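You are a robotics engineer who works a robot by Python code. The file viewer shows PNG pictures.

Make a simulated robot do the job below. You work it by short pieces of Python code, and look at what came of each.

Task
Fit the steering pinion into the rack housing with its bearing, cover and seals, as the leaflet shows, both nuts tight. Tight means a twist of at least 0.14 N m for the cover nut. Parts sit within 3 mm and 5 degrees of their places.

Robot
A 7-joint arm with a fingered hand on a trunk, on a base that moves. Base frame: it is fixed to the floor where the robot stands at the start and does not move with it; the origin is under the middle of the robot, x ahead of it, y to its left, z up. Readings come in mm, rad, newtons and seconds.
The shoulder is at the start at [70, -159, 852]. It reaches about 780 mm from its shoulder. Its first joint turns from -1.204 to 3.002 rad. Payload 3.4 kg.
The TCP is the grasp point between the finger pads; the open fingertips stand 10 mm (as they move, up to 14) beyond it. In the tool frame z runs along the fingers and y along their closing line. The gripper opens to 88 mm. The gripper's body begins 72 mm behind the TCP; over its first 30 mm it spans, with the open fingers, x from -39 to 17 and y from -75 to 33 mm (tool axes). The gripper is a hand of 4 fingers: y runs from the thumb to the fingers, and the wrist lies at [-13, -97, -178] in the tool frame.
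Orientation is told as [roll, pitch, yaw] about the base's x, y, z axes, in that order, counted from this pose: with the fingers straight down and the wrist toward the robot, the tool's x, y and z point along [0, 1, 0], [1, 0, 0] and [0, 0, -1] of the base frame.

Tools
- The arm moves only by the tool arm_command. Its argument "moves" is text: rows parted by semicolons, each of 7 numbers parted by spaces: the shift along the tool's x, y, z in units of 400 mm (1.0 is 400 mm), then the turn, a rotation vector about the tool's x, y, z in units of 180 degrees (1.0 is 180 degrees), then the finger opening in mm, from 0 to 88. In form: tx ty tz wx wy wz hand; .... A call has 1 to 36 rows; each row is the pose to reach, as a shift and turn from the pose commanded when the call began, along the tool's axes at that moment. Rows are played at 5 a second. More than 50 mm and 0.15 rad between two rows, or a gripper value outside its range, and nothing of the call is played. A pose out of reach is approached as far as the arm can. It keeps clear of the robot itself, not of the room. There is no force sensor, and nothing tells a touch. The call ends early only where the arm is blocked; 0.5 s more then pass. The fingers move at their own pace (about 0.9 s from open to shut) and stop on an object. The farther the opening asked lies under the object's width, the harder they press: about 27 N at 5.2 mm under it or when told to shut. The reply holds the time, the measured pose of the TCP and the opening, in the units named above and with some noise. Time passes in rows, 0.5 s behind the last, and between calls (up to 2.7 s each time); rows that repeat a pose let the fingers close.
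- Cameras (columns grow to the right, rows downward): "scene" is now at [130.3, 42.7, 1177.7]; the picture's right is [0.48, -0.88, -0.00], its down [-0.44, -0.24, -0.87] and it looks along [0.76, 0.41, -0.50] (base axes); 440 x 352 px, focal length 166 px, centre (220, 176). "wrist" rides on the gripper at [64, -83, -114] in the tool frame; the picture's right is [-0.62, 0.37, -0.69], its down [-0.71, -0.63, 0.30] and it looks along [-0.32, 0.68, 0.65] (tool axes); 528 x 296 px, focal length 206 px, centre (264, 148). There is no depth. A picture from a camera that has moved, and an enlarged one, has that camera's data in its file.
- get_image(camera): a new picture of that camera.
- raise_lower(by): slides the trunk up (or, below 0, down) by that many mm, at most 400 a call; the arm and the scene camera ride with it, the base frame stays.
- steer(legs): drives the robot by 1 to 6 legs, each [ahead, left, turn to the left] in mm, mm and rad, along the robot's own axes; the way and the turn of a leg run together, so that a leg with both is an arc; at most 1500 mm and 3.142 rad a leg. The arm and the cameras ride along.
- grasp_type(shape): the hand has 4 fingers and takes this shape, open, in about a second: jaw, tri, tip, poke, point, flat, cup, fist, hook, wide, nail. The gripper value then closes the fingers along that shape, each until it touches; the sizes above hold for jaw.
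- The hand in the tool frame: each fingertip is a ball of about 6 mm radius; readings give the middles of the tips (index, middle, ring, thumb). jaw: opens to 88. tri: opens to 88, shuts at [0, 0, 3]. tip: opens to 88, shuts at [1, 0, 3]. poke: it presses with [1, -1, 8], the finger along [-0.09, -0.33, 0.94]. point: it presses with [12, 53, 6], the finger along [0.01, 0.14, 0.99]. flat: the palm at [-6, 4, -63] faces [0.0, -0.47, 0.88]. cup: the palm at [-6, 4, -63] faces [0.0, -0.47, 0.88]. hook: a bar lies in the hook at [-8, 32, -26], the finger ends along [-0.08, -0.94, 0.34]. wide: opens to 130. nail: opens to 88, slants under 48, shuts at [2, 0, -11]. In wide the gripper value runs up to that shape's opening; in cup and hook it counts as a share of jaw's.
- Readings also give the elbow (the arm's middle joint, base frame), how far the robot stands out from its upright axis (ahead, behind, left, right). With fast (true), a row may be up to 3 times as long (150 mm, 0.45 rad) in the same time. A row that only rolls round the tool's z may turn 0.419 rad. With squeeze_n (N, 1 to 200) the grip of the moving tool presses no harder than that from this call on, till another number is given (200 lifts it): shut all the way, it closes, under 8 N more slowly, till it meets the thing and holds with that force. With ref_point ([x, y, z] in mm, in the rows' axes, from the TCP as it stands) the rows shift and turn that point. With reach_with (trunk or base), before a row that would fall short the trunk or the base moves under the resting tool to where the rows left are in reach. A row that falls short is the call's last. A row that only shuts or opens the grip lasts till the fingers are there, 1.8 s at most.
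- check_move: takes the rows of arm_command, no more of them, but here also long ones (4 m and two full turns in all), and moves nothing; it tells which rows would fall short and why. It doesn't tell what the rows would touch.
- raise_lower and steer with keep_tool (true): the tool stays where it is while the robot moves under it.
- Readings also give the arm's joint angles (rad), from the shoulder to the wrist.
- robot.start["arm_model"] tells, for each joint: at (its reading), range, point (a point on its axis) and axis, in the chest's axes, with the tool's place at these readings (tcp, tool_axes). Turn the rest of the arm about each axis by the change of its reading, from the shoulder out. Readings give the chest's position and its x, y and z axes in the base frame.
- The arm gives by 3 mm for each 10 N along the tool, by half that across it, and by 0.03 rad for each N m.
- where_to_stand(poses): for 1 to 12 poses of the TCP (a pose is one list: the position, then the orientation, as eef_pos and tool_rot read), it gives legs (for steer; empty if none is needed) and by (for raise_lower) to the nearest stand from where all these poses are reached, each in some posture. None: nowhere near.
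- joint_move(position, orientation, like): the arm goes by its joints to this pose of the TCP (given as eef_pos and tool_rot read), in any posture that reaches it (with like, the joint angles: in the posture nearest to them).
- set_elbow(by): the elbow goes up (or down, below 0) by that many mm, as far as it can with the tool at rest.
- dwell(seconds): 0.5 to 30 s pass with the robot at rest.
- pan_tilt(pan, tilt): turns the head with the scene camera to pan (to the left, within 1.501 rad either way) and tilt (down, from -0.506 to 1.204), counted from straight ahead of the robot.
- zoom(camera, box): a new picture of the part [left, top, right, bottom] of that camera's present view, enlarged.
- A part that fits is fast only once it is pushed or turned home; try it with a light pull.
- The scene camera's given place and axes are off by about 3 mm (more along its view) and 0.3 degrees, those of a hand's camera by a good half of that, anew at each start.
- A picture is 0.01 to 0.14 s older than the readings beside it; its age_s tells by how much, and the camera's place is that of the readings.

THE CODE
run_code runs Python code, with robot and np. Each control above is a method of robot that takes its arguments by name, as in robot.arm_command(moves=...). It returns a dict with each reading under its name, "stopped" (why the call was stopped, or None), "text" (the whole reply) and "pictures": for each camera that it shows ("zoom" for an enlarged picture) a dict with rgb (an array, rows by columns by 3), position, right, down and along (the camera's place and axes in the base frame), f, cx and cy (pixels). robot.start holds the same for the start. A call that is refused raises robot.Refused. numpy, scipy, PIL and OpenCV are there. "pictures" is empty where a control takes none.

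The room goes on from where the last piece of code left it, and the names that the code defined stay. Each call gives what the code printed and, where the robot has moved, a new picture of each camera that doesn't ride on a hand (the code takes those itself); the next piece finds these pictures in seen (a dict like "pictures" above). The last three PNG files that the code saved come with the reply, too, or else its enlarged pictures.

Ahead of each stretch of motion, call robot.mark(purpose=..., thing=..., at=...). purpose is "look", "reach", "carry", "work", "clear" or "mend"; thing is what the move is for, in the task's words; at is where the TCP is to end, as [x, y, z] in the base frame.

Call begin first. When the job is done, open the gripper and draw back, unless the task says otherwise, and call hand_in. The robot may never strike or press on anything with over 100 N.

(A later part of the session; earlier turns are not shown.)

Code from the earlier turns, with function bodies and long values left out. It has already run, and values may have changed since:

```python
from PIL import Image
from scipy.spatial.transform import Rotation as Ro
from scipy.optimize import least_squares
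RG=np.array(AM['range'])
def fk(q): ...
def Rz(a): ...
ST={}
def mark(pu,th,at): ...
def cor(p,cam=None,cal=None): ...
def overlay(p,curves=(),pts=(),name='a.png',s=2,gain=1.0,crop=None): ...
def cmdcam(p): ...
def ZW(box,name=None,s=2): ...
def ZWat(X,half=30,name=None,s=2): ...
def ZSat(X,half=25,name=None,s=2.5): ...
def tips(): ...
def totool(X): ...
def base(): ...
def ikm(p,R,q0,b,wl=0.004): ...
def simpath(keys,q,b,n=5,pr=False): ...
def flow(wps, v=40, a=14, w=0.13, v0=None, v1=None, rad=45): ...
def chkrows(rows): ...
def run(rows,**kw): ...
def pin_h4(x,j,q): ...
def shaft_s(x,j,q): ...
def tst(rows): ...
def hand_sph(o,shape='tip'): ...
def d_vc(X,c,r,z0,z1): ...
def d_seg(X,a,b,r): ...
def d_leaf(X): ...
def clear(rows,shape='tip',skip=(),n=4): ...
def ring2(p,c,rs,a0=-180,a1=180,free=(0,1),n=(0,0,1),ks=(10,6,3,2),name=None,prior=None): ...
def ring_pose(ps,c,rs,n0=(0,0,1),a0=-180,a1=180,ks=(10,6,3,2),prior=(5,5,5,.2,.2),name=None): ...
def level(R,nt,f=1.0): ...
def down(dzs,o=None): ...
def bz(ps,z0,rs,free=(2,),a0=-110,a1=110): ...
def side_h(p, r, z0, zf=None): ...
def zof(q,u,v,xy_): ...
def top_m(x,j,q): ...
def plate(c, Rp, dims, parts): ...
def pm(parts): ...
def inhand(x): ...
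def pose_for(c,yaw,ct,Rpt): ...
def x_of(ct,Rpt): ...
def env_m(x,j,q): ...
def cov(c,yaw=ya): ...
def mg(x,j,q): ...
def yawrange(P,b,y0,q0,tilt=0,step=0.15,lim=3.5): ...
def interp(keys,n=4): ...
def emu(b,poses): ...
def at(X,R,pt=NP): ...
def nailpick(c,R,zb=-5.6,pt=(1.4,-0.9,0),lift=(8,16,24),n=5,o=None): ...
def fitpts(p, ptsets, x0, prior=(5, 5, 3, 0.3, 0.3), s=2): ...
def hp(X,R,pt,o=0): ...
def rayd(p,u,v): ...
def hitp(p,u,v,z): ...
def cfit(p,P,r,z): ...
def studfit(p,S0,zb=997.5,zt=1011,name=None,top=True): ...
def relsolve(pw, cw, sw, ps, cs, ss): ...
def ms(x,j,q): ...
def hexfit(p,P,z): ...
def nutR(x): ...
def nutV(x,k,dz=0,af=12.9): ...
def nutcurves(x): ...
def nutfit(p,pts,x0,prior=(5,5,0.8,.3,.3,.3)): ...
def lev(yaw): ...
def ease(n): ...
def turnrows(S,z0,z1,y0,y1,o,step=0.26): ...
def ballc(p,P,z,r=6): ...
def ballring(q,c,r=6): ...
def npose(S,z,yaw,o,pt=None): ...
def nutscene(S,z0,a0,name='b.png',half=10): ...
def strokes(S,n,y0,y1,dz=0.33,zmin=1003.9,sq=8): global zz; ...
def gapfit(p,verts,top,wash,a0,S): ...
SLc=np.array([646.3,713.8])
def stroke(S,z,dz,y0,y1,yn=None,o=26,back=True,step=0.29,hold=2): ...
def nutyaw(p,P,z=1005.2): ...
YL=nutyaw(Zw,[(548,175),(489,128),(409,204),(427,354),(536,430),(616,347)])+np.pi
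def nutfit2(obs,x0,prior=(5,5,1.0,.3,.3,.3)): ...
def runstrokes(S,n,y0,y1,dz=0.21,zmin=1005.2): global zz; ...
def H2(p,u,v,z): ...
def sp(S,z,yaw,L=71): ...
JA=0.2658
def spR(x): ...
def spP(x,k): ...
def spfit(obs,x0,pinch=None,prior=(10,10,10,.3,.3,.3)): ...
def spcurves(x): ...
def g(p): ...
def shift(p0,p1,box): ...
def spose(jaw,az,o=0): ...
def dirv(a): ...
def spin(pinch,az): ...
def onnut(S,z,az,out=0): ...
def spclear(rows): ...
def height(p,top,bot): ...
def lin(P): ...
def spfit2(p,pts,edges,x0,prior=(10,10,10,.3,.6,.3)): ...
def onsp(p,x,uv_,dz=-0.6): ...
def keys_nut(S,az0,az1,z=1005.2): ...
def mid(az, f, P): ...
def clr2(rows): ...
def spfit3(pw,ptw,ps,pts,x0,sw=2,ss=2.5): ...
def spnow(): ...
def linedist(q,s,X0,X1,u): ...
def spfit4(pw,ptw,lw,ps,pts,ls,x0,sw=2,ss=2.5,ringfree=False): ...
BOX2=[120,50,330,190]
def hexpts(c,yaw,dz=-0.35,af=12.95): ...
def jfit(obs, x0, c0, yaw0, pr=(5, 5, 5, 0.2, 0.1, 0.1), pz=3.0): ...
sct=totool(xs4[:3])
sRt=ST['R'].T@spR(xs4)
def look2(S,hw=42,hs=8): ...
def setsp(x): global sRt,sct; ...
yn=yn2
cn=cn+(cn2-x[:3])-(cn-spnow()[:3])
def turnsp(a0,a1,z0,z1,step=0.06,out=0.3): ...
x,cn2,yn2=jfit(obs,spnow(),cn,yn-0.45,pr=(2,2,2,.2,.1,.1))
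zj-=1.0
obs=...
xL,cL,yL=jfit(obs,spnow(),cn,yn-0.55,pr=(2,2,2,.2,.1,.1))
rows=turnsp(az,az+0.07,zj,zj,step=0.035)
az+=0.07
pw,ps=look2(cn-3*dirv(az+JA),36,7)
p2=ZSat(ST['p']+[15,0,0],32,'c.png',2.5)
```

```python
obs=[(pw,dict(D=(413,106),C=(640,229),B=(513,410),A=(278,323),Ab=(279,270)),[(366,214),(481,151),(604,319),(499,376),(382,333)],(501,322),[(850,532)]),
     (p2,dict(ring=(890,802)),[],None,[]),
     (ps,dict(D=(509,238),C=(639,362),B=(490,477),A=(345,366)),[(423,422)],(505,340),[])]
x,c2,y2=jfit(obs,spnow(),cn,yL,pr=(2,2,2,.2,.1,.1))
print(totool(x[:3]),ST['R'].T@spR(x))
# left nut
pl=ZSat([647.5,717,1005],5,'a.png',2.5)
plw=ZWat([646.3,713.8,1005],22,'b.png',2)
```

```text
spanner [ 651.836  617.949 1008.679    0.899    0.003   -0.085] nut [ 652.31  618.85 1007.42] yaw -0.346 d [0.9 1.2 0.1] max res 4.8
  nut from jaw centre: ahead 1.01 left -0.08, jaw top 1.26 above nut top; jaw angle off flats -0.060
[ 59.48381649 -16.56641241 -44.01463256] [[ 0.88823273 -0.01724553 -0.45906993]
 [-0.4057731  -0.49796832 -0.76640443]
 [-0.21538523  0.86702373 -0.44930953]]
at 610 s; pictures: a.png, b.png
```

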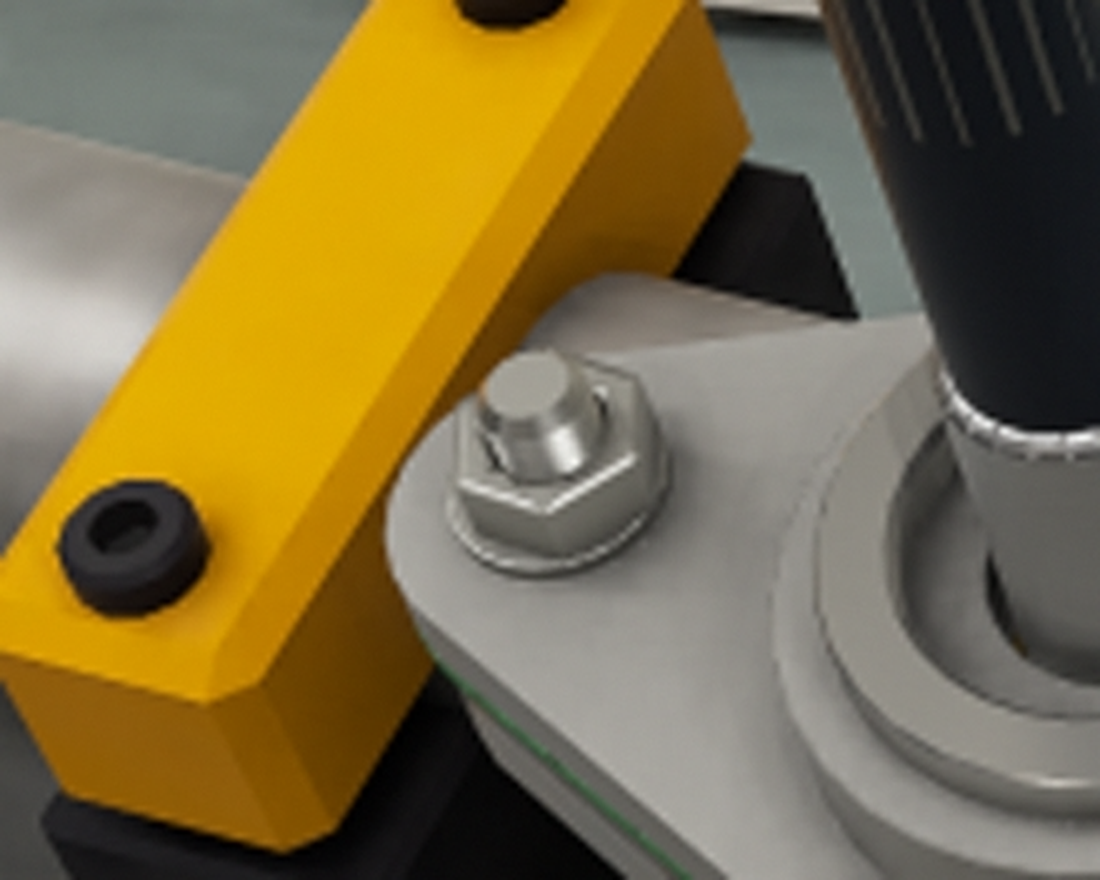

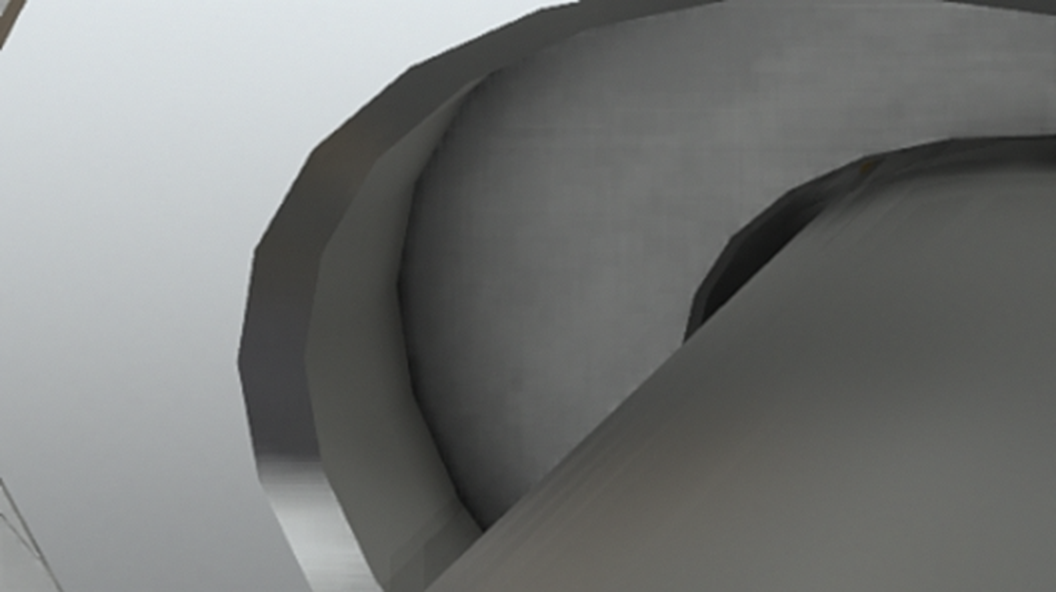

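```python
setsp(x);xR,cR,yR=x.copy(),c2.copy(),y2
print('left flats',nutyaw(pl,[(457,490),(549,514),(641,464),(639,380)]),YL%(np.pi/3)-np.pi/3)
cw=cor(cmdcam(ST['w']))
pc=ZSat(cw['position'],22)
Rc=np.c_[cw['right'],cw['down'],cw['along']]
def box(h,z0,z1):
    out=[]
    for z in (z0,z1):
        for a,b in (((-1,-1),(1,-1)),((1,-1),(1,1)),((1,1),(-1,1)),((-1,1),(-1,-1))):
            out+=[cw['position']+Rc@np.r_[h*(np.array(a)*(1-t)+np.array(b)*t),z] for t in np.linspace(0,1,8)]
    return np.array(out)
overlay(pc,[box(11,0,-22)+[0.9,1.2,0]],[cw['position']],name='a.png',s=2.5,gain=1.6)
print(cw['position'].round(1))
```

```text
left flats 0.014352222569689021 -0.27350581474944025
[ 699.7  632.9 1094.3]
at 610 s; pictures: a.png
```

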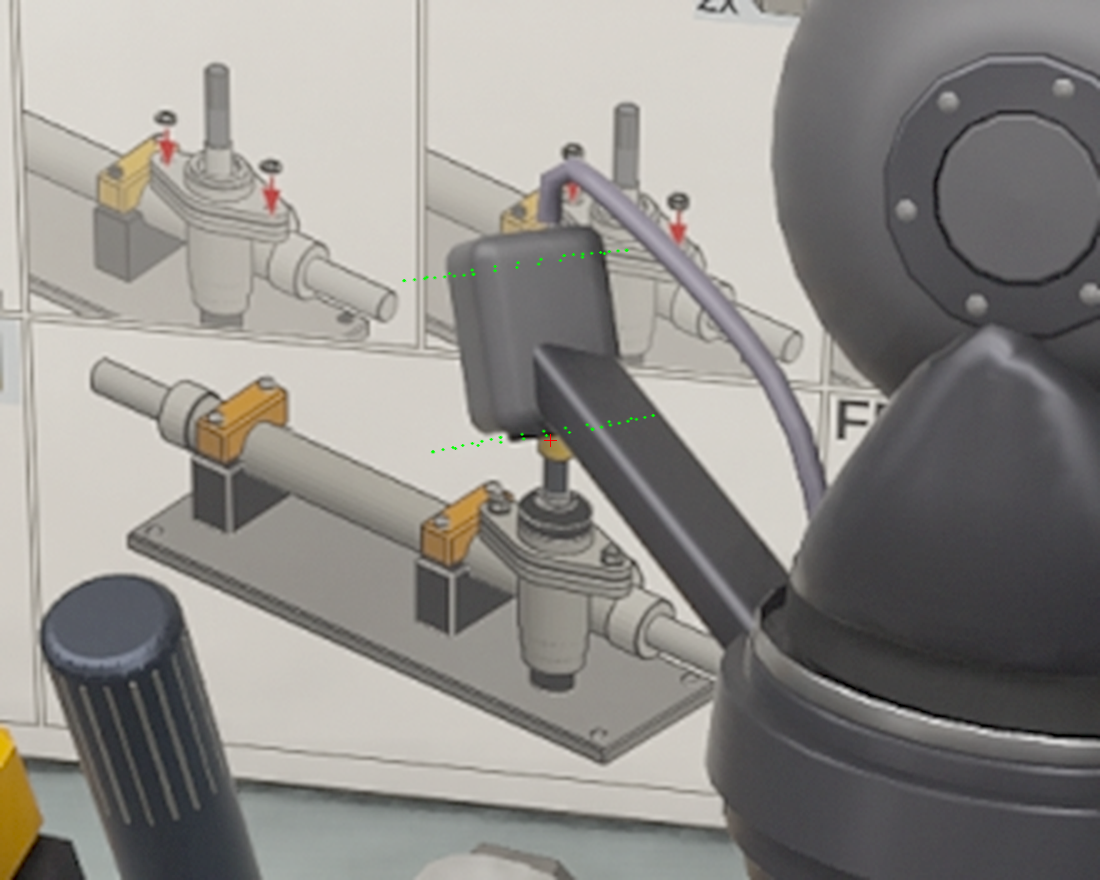

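```python
yl=0.014
def onnutp(S,z,az,out=0,pitch=0.0,roll=0.0):
    Rp=Ro.from_euler('xyz',[roll,pitch,az]).as_matrix();R=Rp@sRt.T
    j=np.array([S[0],S[1],z])-out*dirv(az+JA);return (j-R@sct,R,0)
q0=np.array(ST['r']['joint angles']);b0=base()
for k in (1,2,3,4):
    a=yl+np.pi/2-JA-k*np.pi/3
    print(round(a,3),[clr2([onnutp(SLc,1006.5,a-t,o_)])[0][0] for t,o_ in ((0,18),(0,0),(0.3,0),(0.6,0))])
aL=yl+np.pi/2-JA-np.pi
K=[onnutp(cR,1009,0.95,22),onnutp([618,622],1035,0.45),onnutp([598,665],1045,-0.3),onnutp([612,715],1042,-1.1),onnutp(SLc,1018,aL,26)]
rows=flow(K,v=30,a=9,w=0.12);print(len(rows),clr2(rows))
print(simpath([(ST['p'],ST['R'])]+[r_[:2] for r_ in rows[::3]]+[onnutp(SLc,1006,aL)[:2],onnutp(SLc,1006,aL-.3)[:2],onnutp(SLc,1006,aL-.6)[:2]],q0,b0,n=3,pr=True))
print(tst(rows))
```

```text
0.272 [(-9.5, 'shaft', 'wrist', 0), (-25.9, 'shaft', 'wrist', 0), (-13.7, 'shaft', 'wrist', 0), (-4.8, 'shaft', 'camarm', 0)]
-0.775 [(-25.9, 'shaft', 'cam', 0), (-14.1, 'shaft', 'cam', 0), (-16.0, 'shaft', 'cam', 0), (-5.4, 'shaft', 'cam', 0)]
-1.823 [(19.7, 'shaft', 'cam', 0), (14.7, 'shaft', 'cam', 0), (17.2, 'clamp', 'idip', 0), (21.4, 'clamp', 'iprox', 0)]
-2.87 [(26.8, 'clamp', 'iprox', 0), (29.4, 'clamp', 'iprox', 0), (23.5, 'flange', 'itip', 0), (9.9, 'flange', 'itip', 0)]
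27 ([(19.2, 'shaft', 'cam', 22), (36.2, 'clamp', 'idip', 26), (39.8, 'rack', 'idip', 26)], [(2.3, 'studs', 0), (16.3, 'flange', 0), (31.2, 'shaft', 9)])
     [ 2.36  0.9   0.87  2.17 -0.6  -1.3   2.34] [ 725.  272. 1232.]
     [ 2.5   0.85  0.79  2.23 -0.46 -1.17  2.5 ] [ 711.  271. 1257.]
     [ 2.72  0.65  0.67  2.3  -0.2  -0.85  2.67] [ 669.  289. 1312.]
     [ 2.86  0.39  0.6   2.32  0.17 -0.58  2.73] [ 612.  325. 1357.]
     [ 2.97  0.13  0.63  2.28  0.57 -0.41  2.8 ] [ 547.  366. 1380.]
     [ 2.97 -0.03  0.62  2.19  0.73 -0.27  3.  ] [ 519.  400. 1379.]
     [ 2.97 -0.23  0.6   2.09  1.1  -0.15  3.  ] [ 483.  441. 1369.]
     [ 2.96 -0.4   0.55  2.02  1.47 -0.03  3.  ] [ 454.  473. 1352.]
     [ 2.48 -0.1   0.82  1.66  1.9   0.81  2.47] [ 591.  491. 1315.]
     [2.39 0.   0.88 1.73 1.72 0.94 2.63] [ 623.  482. 1301.]
     [ 2.37 -0.06  0.84  1.62  1.82  1.08  2.79] [ 616.  496. 1295.]
     [ 2.41 -0.16  0.72  1.51  2.03  1.14  2.89] [ 592.  512. 1297.]
(np.float64(21.9), np.float64(0.0), np.float64(0.85), array([ 2.41, -0.16,  0.72,  1.51,  2.03,  1.14,  2.89]), array([ 592.,  512., 1297.]))
would fall short: row 15.. (row 15: joint 1, 7 at its end (1 is at the shoulder); short by 5.0 mm and 0.052 rad; another posture of the arm
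at 610 s; pictures: scene
```

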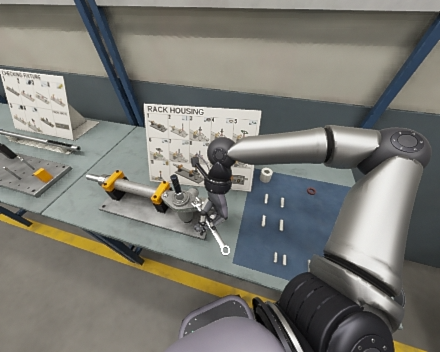

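```python
def fkw(q,b):
    t,R,P=fk(q);Rb=Rz(b[2]);o=np.array([b[0],b[1],b[3]]);return Rb@t+o,Rb@R,(Rb@P.T).T+o
print(fkw(q0,b0)[0],ST['p'])
A1=onnutp(cR,1012,0.95,24);A2=onnutp([625,595],1050,0.75)
G2=onnutp([640,745],1050,aL+0.15);G1=onnutp(SLc,1012,aL,24)
qa=ikm(A2[0],A2[1],q0,b0)[0]
qg=ikm(G2[0],G2[1],np.array([2.3,0.1,0.95,1.75,1.6,0.9,2.5]),b0)[0];print(qa.round(2),qg.round(2))
for f in np.linspace(0,1,11):
    p_,R_,P=fkw(qa+(qg-qa)*f,b0);Rp=R_@sRt
    print(round(f,1),p_.round(),'jaw',(p_+R_@sct).round(),Ro.from_matrix(Rp).as_euler('xyz').round(2),'elbow',P[3].round(),clr2([(p_,R_,0)])[0][0],spclear([(p_,R_,0)])[0])
```

```text
[585.40723459 585.327066   999.24087158] [585.06953588 583.7102889  997.72686051]
[ 2.47  0.96  0.95  2.26 -0.48 -1.3   2.6 ] [2.31 0.04 1.07 1.6  1.71 1.06 2.4 ]
0.0 [ 553.  571. 1045.] jaw [ 625.  595. 1050.] [0.   0.   0.75] elbow [ 714.  250. 1239.] (48.1, 'shaft', 'cam', 0) (46.4, 'studs', 0)
0.1 [ 535.  632. 1079.] jaw [ 610.  644. 1074.] [0.21 0.07 0.59] elbow [ 714.  272. 1252.] (39.2, 'shaft', 'cam', 0) (33.6, 'shaft', 0)
0.2 [ 533.  694. 1114.] jaw [ 607.  691. 1097.] [0.37 0.16 0.4 ] elbow [ 712.  295. 1263.] (42.9, 'shaft', 'cam', 0) (38.1, 'shaft', 0)
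0.3 [ 547.  752. 1144.] jaw [ 616.  735. 1116.] [0.48 0.27 0.19] elbow [ 708.  319. 1273.] (51.4, 'shaft', 'cam', 0) (67.6, 'shaft', 0)
0.4 [ 573.  802. 1163.] jaw [ 632.  770. 1127.] [ 0.52  0.38 -0.05] elbow [ 703.  343. 1281.] (58.6, 'shaft', 'cam', 0) (98.4, 'shaft', 0)
0.5 [ 607.  841. 1168.] jaw [ 652.  795. 1128.] [ 0.5   0.47 -0.32] elbow [ 696.  368. 1286.] (60.5, 'shaft', 'cam', 0) (121.0, 'shaft', 0)
0.6 [ 642.  866. 1159.] jaw [ 670.  808. 1119.] [ 0.4   0.51 -0.63] elbow [ 687.  392. 1290.] (55.5, 'shaft', 'cam', 0) (132.6, 'shaft', 0)
0.7 [ 671.  874. 1137.] jaw [ 681.  808. 1102.] [ 0.27  0.49 -0.95] elbow [ 677.  416. 1293.] (43.8, 'shaft', 'cam', 0) (125.3, 'studs', 0)
0.8 [ 689.  866. 1107.] jaw [ 680.  796. 1082.] [ 0.14  0.39 -1.24] elbow [ 666.  439. 1293.] (29.1, 'shaft', 'cam', 0) (102.4, 'studs', 0)
0.9 [ 692.  844. 1074.] jaw [ 666.  774. 1062.] [ 0.05  0.22 -1.48] elbow [ 652.  462. 1291.] (22.0, 'shaft', 'cam', 0) (70.1, 'studs', 0)
1.0 [ 678.  811. 1045.] jaw [ 640.  745. 1050.] [-0.    0.   -1.67] elbow [ 638.  483. 1288.] (35.7, 'shaft', 'cam', 0) (41.4, 'studs', 0)
at 610 s; pictures: none, as the robot has not moved
```

```python
from scipy.interpolate import CubicSpline
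JD=CubicSpline([0,.3,.6,1],[[625,595,1050],[598,665,1068],[606,728,1070],[640,745,1048]])
def qfit(f,wq=1.0,wt=1.3,wp=0.02):
    ql=qa+(qg-qa)*f
    def F(q):
        p_,R_,P=fkw(q,b0);Rp=R_@sRt
        return np.r_[wq*(q-ql)*np.array([1,1,1,1,1.2,1,1]),wt*Rp[:2,2],wp*(p_+R_@sct-JD(f))]
    return least_squares(F,ql,bounds=(RG[:,0]+.1,RG[:,1]-.1)).x
QS=[qa]+[qfit(f) for f in np.linspace(0,1,9)[1:-1]]+[qg]
WP=[]
for q_ in QS:
    p_,R_,P=fkw(q_,b0);Rp=R_@sRt;WP.append((p_,R_,0))
    print(q_.round(2),p_.round(),'jaw',(p_+R_@sct).round(),Ro.from_matrix(Rp).as_euler('xyz').round(2),clr2([(p_,R_,0)])[0][0])
A0=onnutp(cR,1008.9,0.945,8,pitch=-0.07);A1=onnutp(cR,1010,0.945,20,pitch=-0.05)
rows=flow([A0,A1],v=6,a=3,w=0.05,v1=8)
sv=dict(ST);ST['p'],ST['R'],ST['o']=rows[-1]
rows2=flow(WP+[G1],v=30,a=9,w=0.125,v0=8);ST.update(sv)
print(len(rows),len(rows2),clr2(rows+rows2));print(tst(rows+rows2))
```

```text
[ 2.47  0.96  0.95  2.26 -0.48 -1.3   2.6 ] [ 553.  571. 1045.] jaw [ 625.  595. 1050.] [0.   0.   0.75] (48.1, 'shaft', 'cam', 0)
[ 2.54  0.82  0.89  2.23 -0.3  -1.12  2.62] [ 533.  611. 1060.] jaw [ 608.  625. 1059.] [0.06 0.05 0.61] (33.9, 'shaft', 'cam', 0)
[ 2.62  0.67  0.81  2.21 -0.08 -0.9   2.64] [ 523.  658. 1071.] jaw [ 599.  656. 1065.] [0.12 0.1  0.4 ] (25.7, 'shaft', 'cam', 0)
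[ 2.69  0.52  0.75  2.22  0.21 -0.6   2.62] [ 525.  711. 1079.] jaw [ 596.  687. 1068.] [0.19 0.15 0.11] (19.4, 'shaft', 'cam', 0)
[ 2.7   0.41  0.78  2.24  0.58 -0.2   2.56] [ 543.  761. 1085.] jaw [ 600.  714. 1067.] [ 0.27  0.21 -0.25] (10.7, 'shaft', 'cam', 0)
[2.59 0.33 0.93 2.18 0.98 0.24 2.47] [ 575.  800. 1086.] jaw [ 608.  735. 1065.] [ 0.27  0.26 -0.65] (8.1, 'shaft', 'cam', 0)
[2.45 0.23 1.06 2.   1.3  0.61 2.4 ] [ 612.  822. 1077.] jaw [ 618.  748. 1062.] [ 0.17  0.22 -1.05] (17.8, 'shaft', 'cam', 0)
[2.36 0.13 1.1  1.79 1.53 0.87 2.38] [ 647.  826. 1062.] jaw [ 629.  752. 1056.] [ 0.06  0.12 -1.38] (29.2, 'shaft', 'cam', 0)
[2.31 0.04 1.07 1.6  1.71 1.06 2.4 ] [ 678.  811. 1045.] jaw [ 640.  745. 1050.] [-0.    0.   -1.67] (35.7, 'shaft', 'cam', 0)
5 27 ([(8.0, 'shaft', 'cam', 19), (30.0, 'clamp', 'idip', 31), (33.8, 'rack', 'idip', 31)], [(-3.1, 'studs', 0), (15.8, 'flange', 0), (38.2, 'shaft', 0)])
every row is in reach
at 610 s; pictures: scene
```

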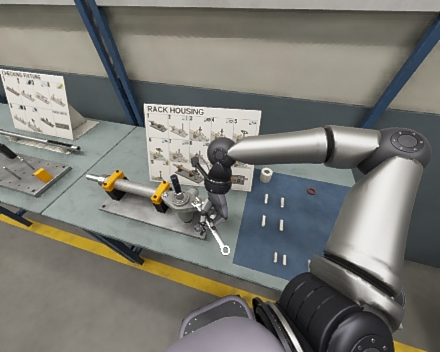

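```python
WP=[(p_+[0,0,dz],R_,0) for (p_,R_,o),dz in zip(WP,(0,5,9,13,16,16,11,4,0))]
ref=ZW(BOX2)
mark('clear','right nut',rows[-1][0])
r=run(rows)
now=ZW(BOX2)
Image.fromarray(np.vstack([ref['rgb'],now['rgb']])).resize((1056,1184),Image.LANCZOS).save('a.png')
ps=ZSat(cR-9*dirv(0.945+JA),8,'b.png',2.5)
p2=ZSat(ST['p']+[10,-10,0],34,'c.png',2.5)
```

```text
t 611.8 stop None eef [580.5, 565.0, 1000.2] [-0.737, 0.903, -1.265] cam-derived [ 580.5  564.7 1000.6] [-0.7373  0.9063 -1.2658] 
 cmd [ 579.9  562.6 1001.4] [-0.7335  0.9039 -1.2609] w 0.0 [[6.2, -1.8, 0.5], [-8.4, -5.2, -3.1], [-22.2, -3.5, -54.7], [0.5, 9.9, -3.2]] 
 q [2.285, 0.967, 0.979, 2.192, -0.654, -1.372, 2.384] elbow [728.7, 261.3, 1213.3] chest z 1106.9
at 612 s; pictures: scene, a.png, b.png, c.png
```

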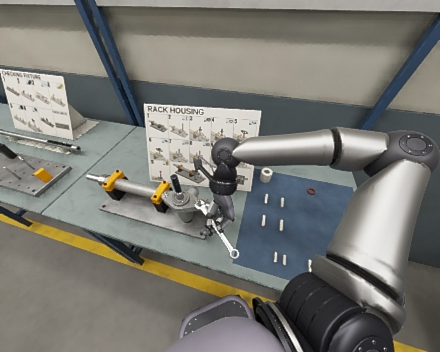

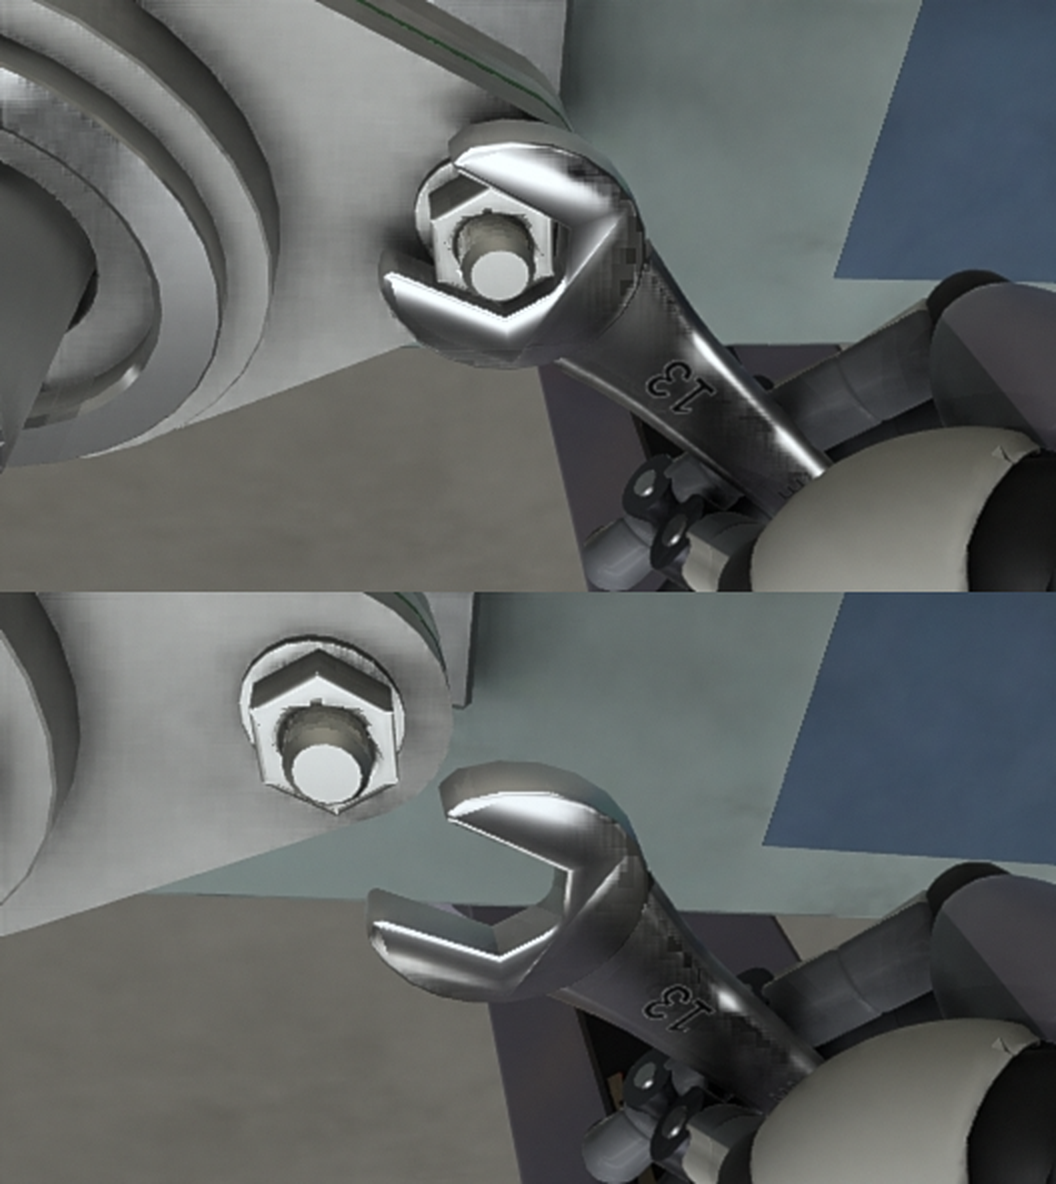

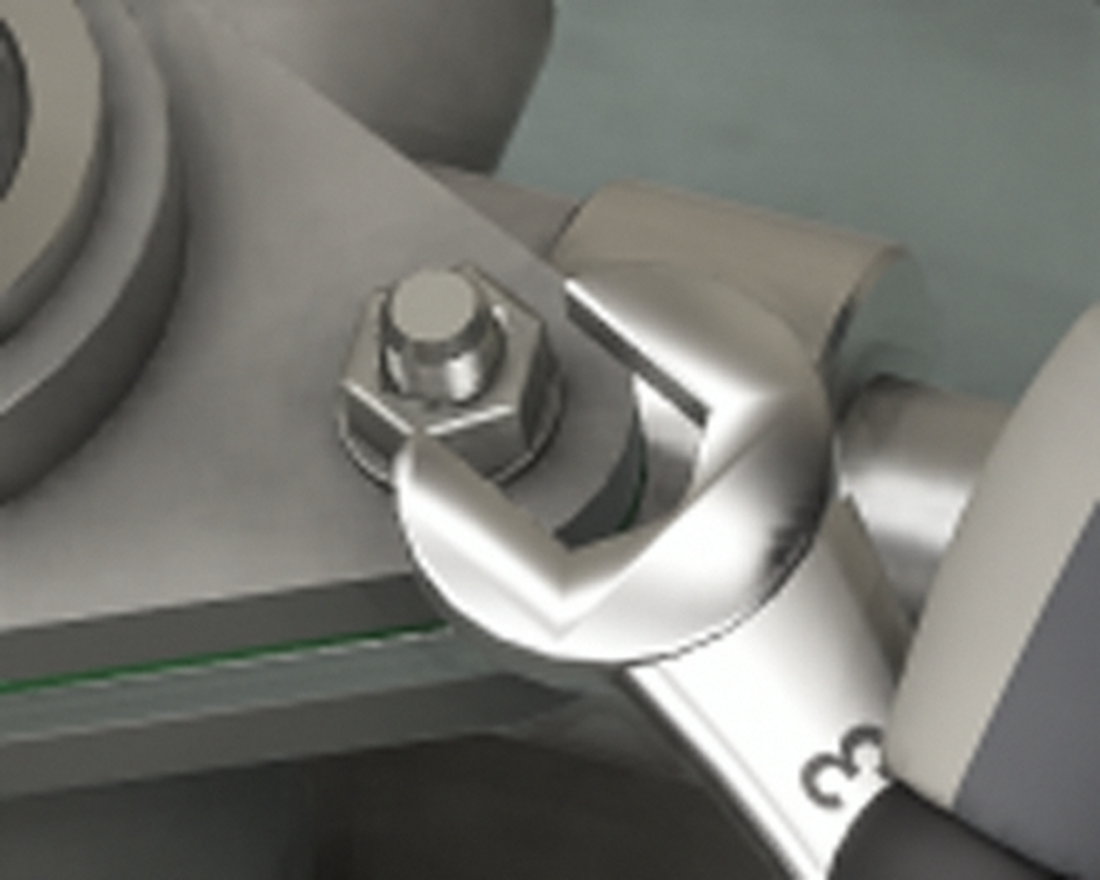

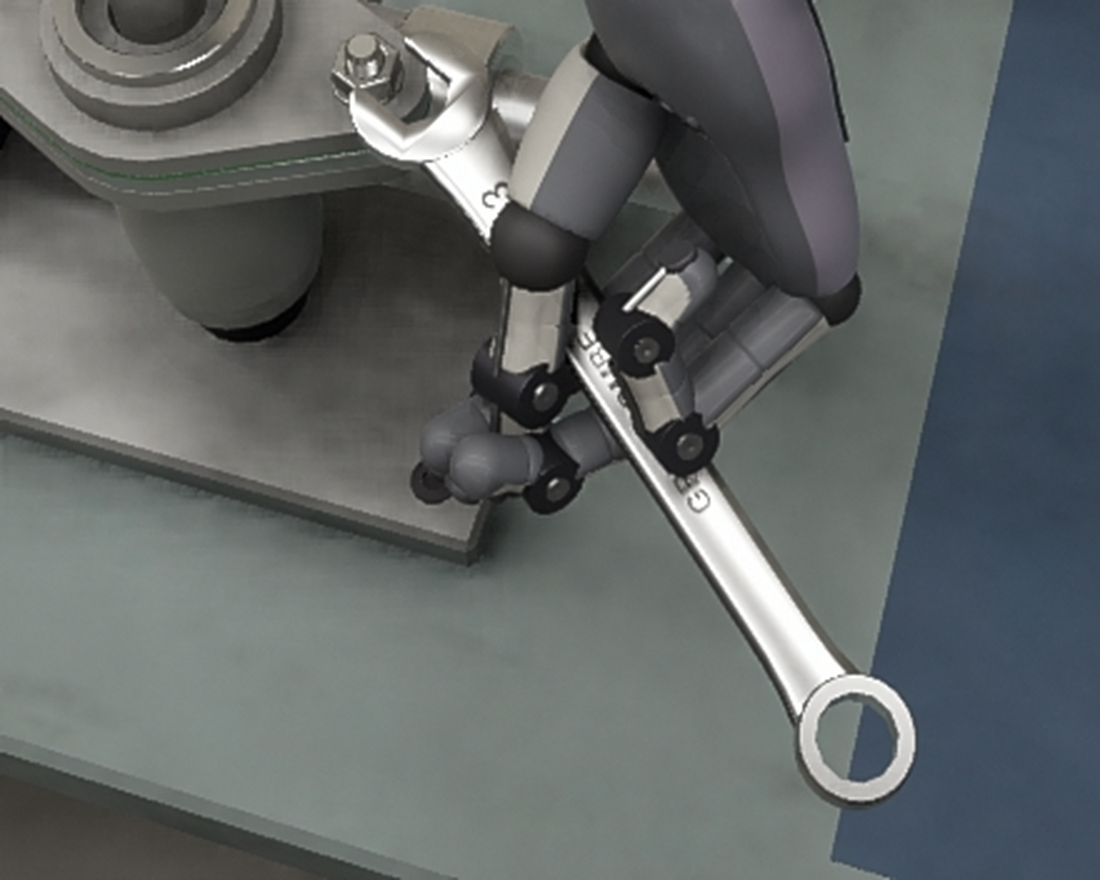

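```python
obs=[(now,dict(D=(448,226),C=(571,278),B=(500,369),A=(374,331),Ab=(370,297),Bb=(494,333)),[(250,118),(317,81),(392,121),(399,190),(337,222),(264,189)],(328,178),[(678,416)]),
     (p2,dict(ring=(857,738)),[],None,[(692,490)]),
     (ps,dict(D=(568,285),C=(712,408),B=(570,550),A=(417,432)),[(340,385),(407,436),(519,409),(544,320)],(436,305),[])]
print(spnow().round(3))
x,c2,y2=jfit(obs,spnow(),cR,yR,pr=(5,5,5,.3,.4,.3))
print(totool(x[:3]),ST['R'].T@spR(x))
overlay(now,spcurves(x)+[hexpts(c2,y2)],name='a.png',s=2);
overlay(p2,spcurves(x),tips(),name='b.png',s=2.5);
pz=ZSat(ST['p']+ST['R']@np.array([-15,10,-25]),9,'c.png',2.5)
```

```text
[ 645.261  600.133 1010.       0.945    0.      -0.05 ]
spanner [ 643.404  601.208 1017.352    0.96    -0.07    -0.137] nut [ 652.65  618.44 1006.71] yaw -0.36 d [-0.1  1.7  2.2] max res 3.2
  nut from jaw centre: ahead 19.34 left -2.87, jaw top 10.64 above nut top; jaw angle off flats 0.015
[ 56.20630408 -23.32667367 -45.50052008] [[ 0.84456863  0.00646778 -0.53540825]
 [-0.47832473 -0.44027896 -0.75984202]
 [-0.24064348  0.89783774 -0.3687521 ]]
at 612 s; pictures: a.png, b.png, c.png
```

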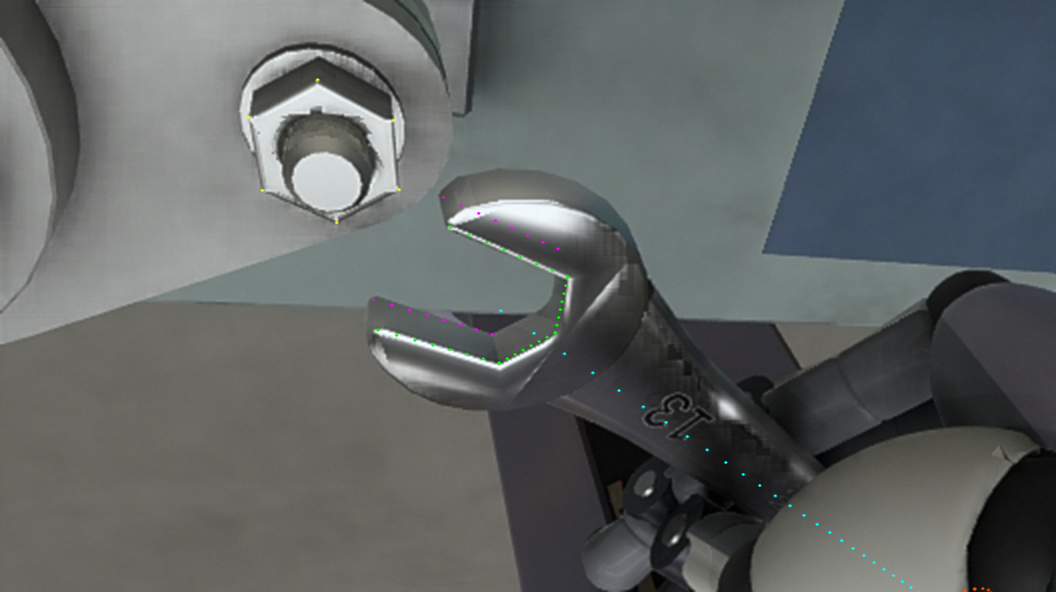

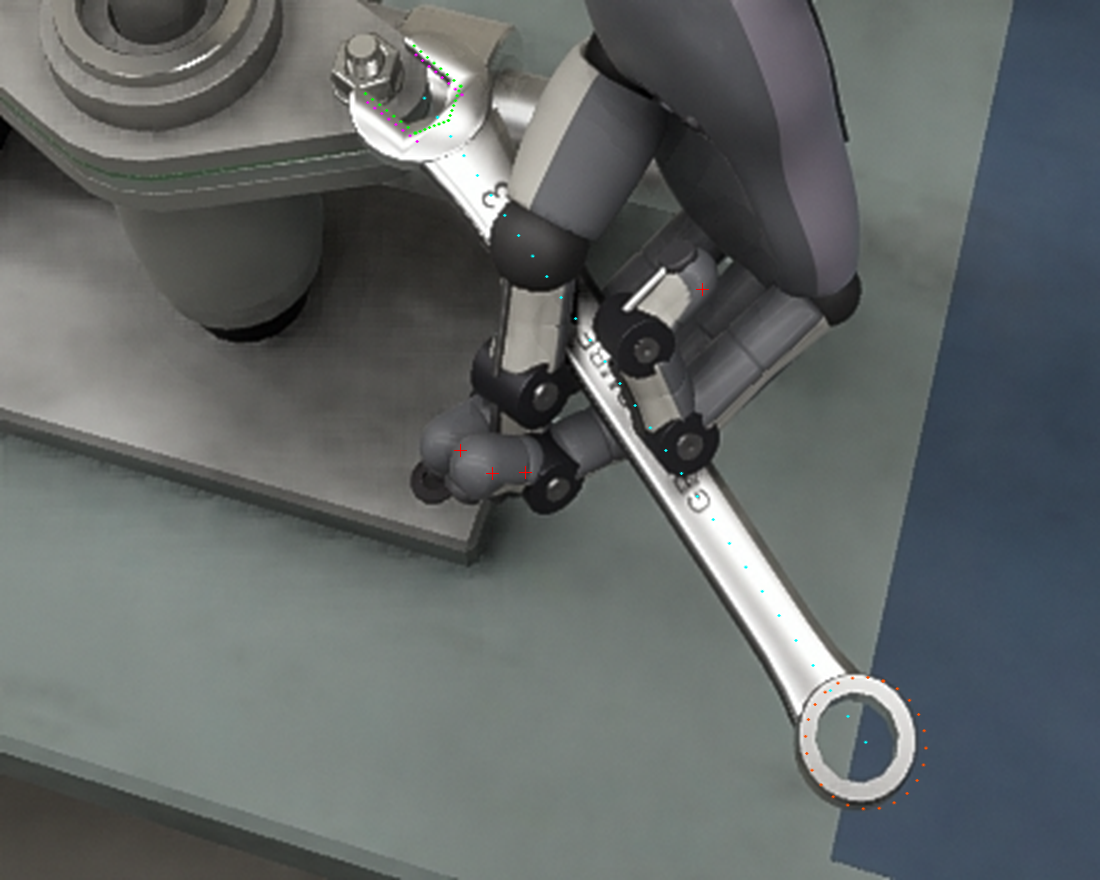

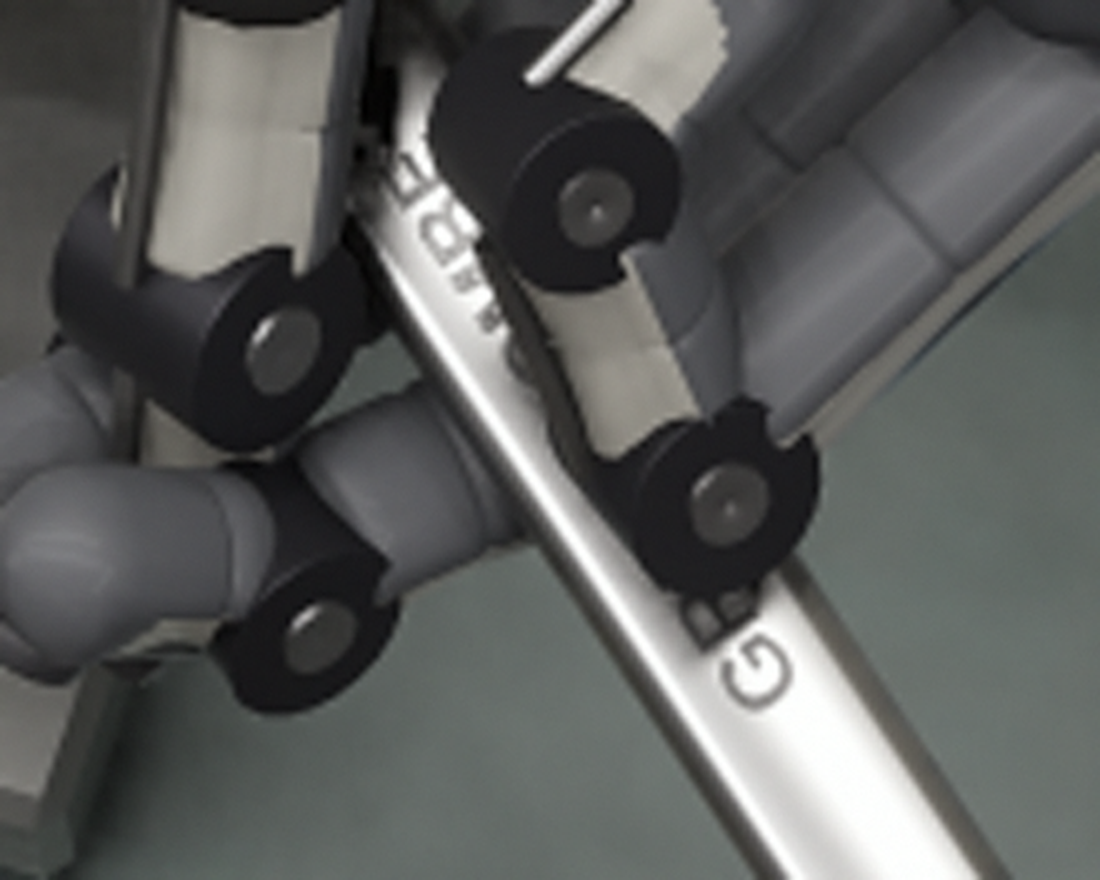

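```python
setsp(x);cR,yR=c2.copy(),y2
G1=onnutp(SLc,1014,aL,26,pitch=-0.04)
print(clr2([onnutp(SLc,1005.5,aL-t,o_,pitch=-0.04) for t,o_ in ((0,18),(0,0),(0.3,0),(0.6,0))]))
rows2=flow(WP+[G1],v=30,a=9,w=0.12,v1=5)
print(len(rows2),clr2(rows2));ok=chkrows(rows2)
print(tst(flow(WP+[G1,onnutp(SLc,1005.5,aL,0,pitch=-0.04),onnutp(SLc,1005.5,aL-.3,0,pitch=-0.04),onnutp(SLc,1005.5,aL-.7,0,pitch=-0.04)],w=0.145)))
print(Ro.from_matrix(ST['R'].T@rows2[-1][1]).magnitude())
```

```text
([(12.6, 'clamp', 'idip', 1), (23.1, 'shaft', 'cam', 1), (24.2, 'rack', 'idip', 1)], [(-3.6, 'studs', 1), (12.5, 'flange', 1), (30.9, 'shaft', 1)])
28 ([(22.5, 'shaft', 'cam', 15), (30.7, 'clamp', 'idip', 27), (32.7, 'rack', 'idip', 27)], [(14.2, 'studs', 27), (22.4, 'flange', 27), (37.8, 'shaft', 6)])
28 every row is in reach
would fall short: row 25.. (row 25: joint 6 at its end (1 is at the shoulder); short by 5.0 mm and 2.723 rad; another posture of the arm rea
2.7771778119593904
at 612 s; pictures: scene
```

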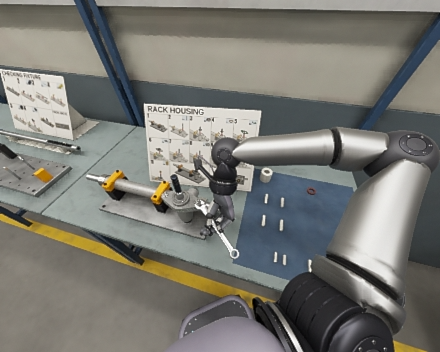

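```python
ref=now
mark('carry','spanner',G1[0])
r=run(rows2)
now=ZW(BOX2,'a.png',2)
ps=ZSat(np.array([648,728,1008]),9,'b.png',2.5)
p2=ZSat(np.array([660,770,1008]),40,'c.png',2.5)
print(tst(flow([onnutp(SLc,1005.5,aL,0,pitch=-0.04),onnutp(SLc,1005.5,aL-.3,0,pitch=-0.04),onnutp(SLc,1005.5,aL-.7,0,pitch=-0.04)])))
```

```text
t 618.6 stop None eef [692.3, 799.5, 1005.5] [-0.932, 0.896, 2.093] cam-derived [ 692.2  798.9 1005.7] [-0.928   0.8987  2.093 ] 
 cmd [ 692.5  799.4 1006.8] [-0.9245  0.8921  2.0962] w 0.0 [[6.2, -1.8, 0.5], [-8.4, -5.2, -3.1], [-22.2, -3.5, -54.7], [0.5, 9.9, -3.2]] 
 q [2.519, -0.232, 0.721, 1.637, 1.899, 0.784, 2.621] elbow [559.8, 513.5, 1313.6] chest z 1106.6
every row is in reach
at 619 s; pictures: scene, a.png, b.png, c.png
```

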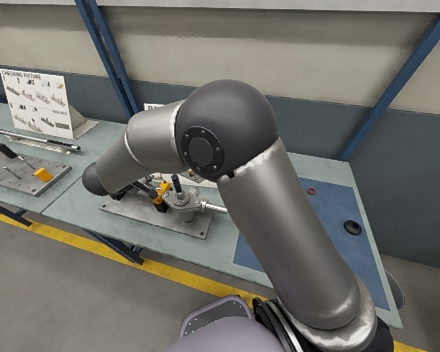

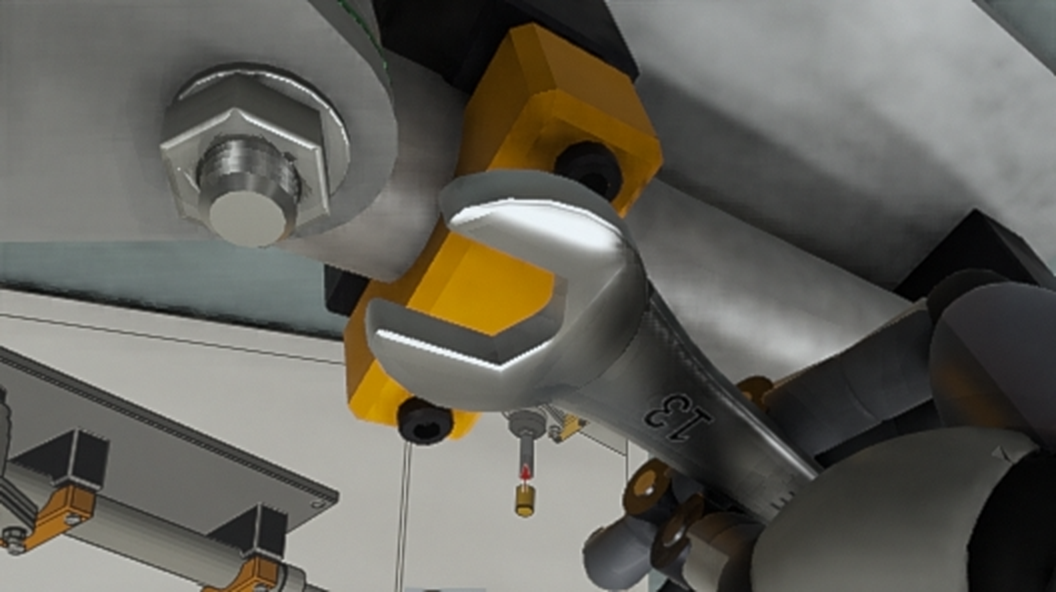

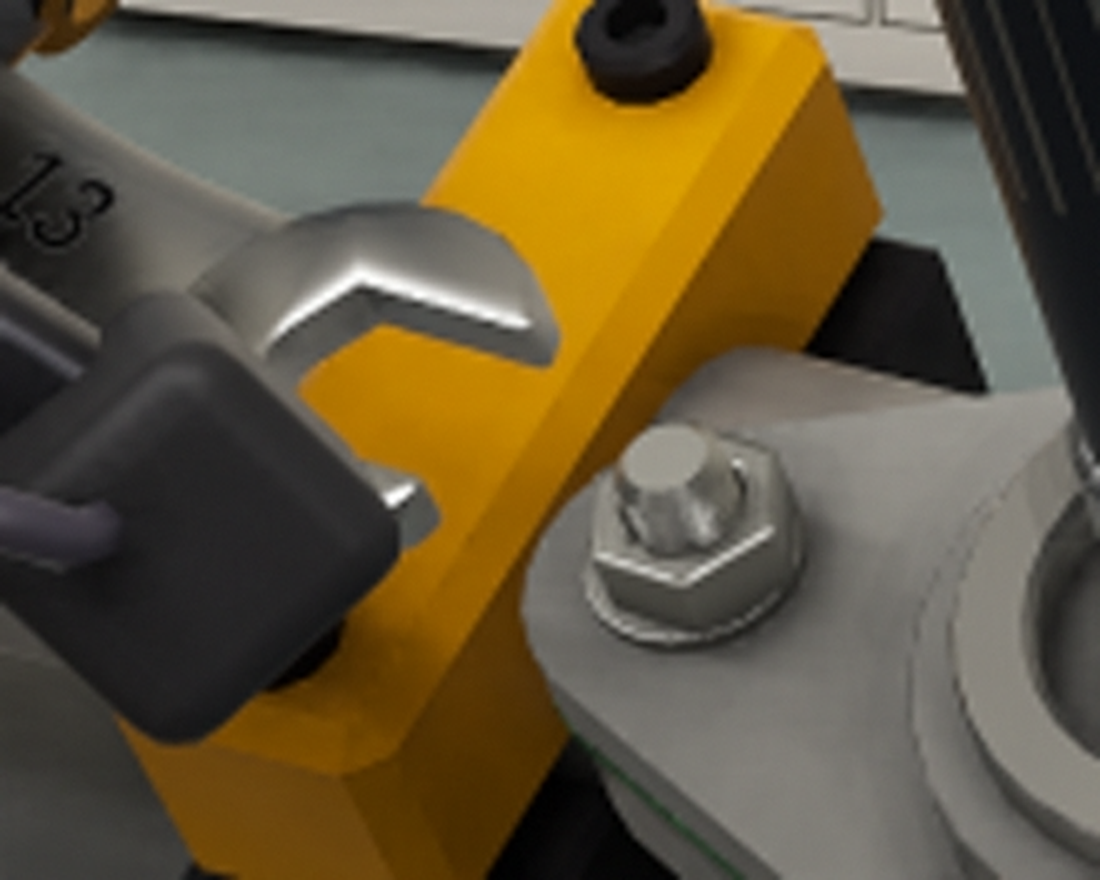

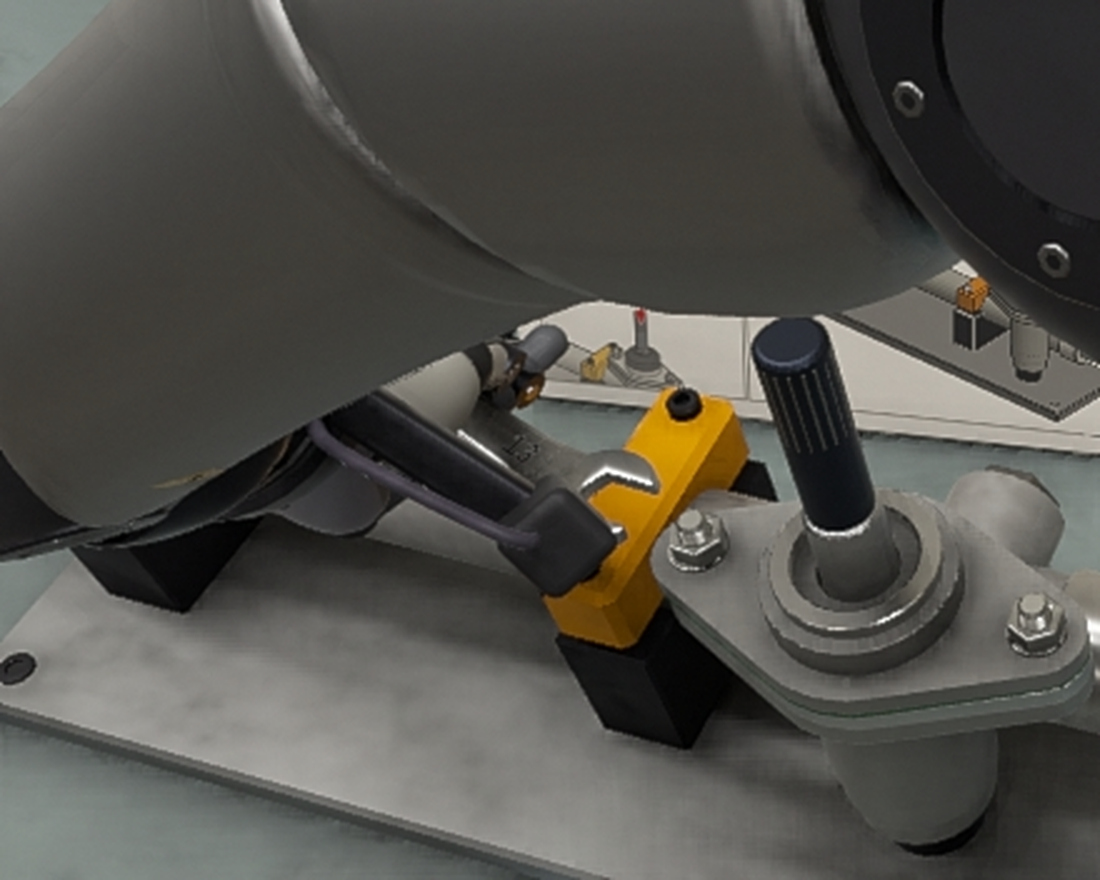

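```python
pw=ZW([140,58,262,126],'a.png',2)
```

```text
at 619 s; pictures: a.png
```

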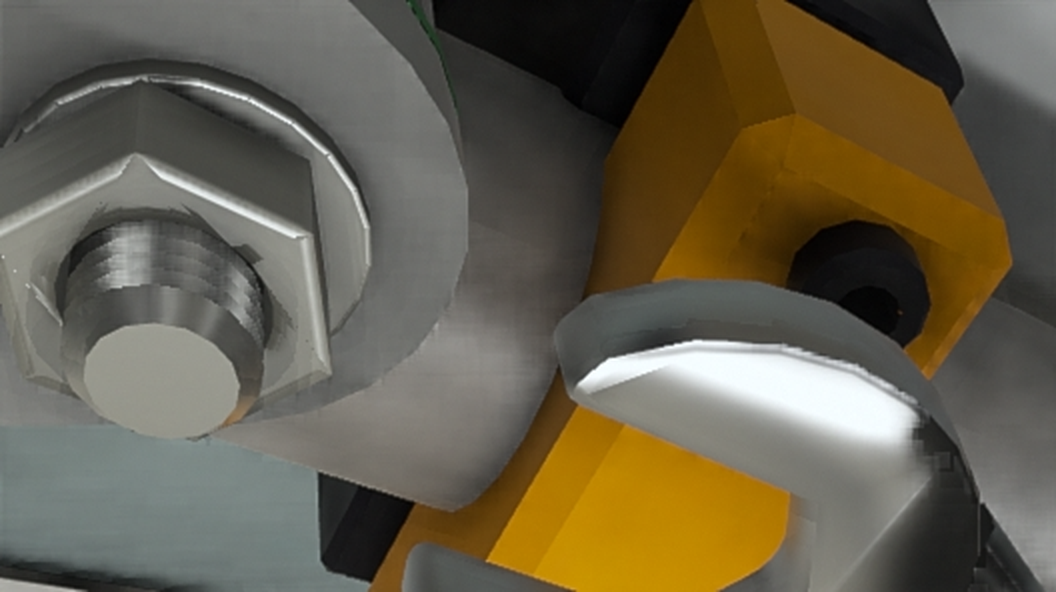

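```python
obs=[(now,dict(D=(448,226),C=(571,278),B=(500,369),A=(374,331),Ab=(370,297),Bb=(494,333)),[(160,146),(235,109),(322,146),(330,214),(180,216)],(247,219),[(678,416)]),
     (pw,dict(D=(576,396)),[(136,153),(312,232),(332,375),(25,380)],(162,381),[]),
     (ps,dict(A=(536,326),B=(365,283),Bb=(378,324),Ab=(546,366),D=(414,487)),[(592,560),(683,585),(775,535),(773,450)],(664,456),[(55,205)])]
print(spnow().round(3))
x,cn,yn=jfit(obs,spnow(),np.array([646.3,713.8,1006.5]),yl,pr=(.7,.7,.7,.02,.03,.02))
overlay(now,spcurves(x)+[hexpts(cn,yn)],name='a.png',s=2);
```

```text
[ 645.936  739.797 1014.      -1.823   -0.      -0.04 ]
spanner [ 645.44   739.356 1014.712   -1.81    -0.      -0.031] nut [ 647.25  715.18 1007.49] yaw 0.002 d [-0.5  0.9  0.3] max res 3.3
  nut from jaw centre: ahead 24.21 left 1.17, jaw top 7.22 above nut top; jaw angle off flats 0.024
at 619 s; pictures: a.png
```

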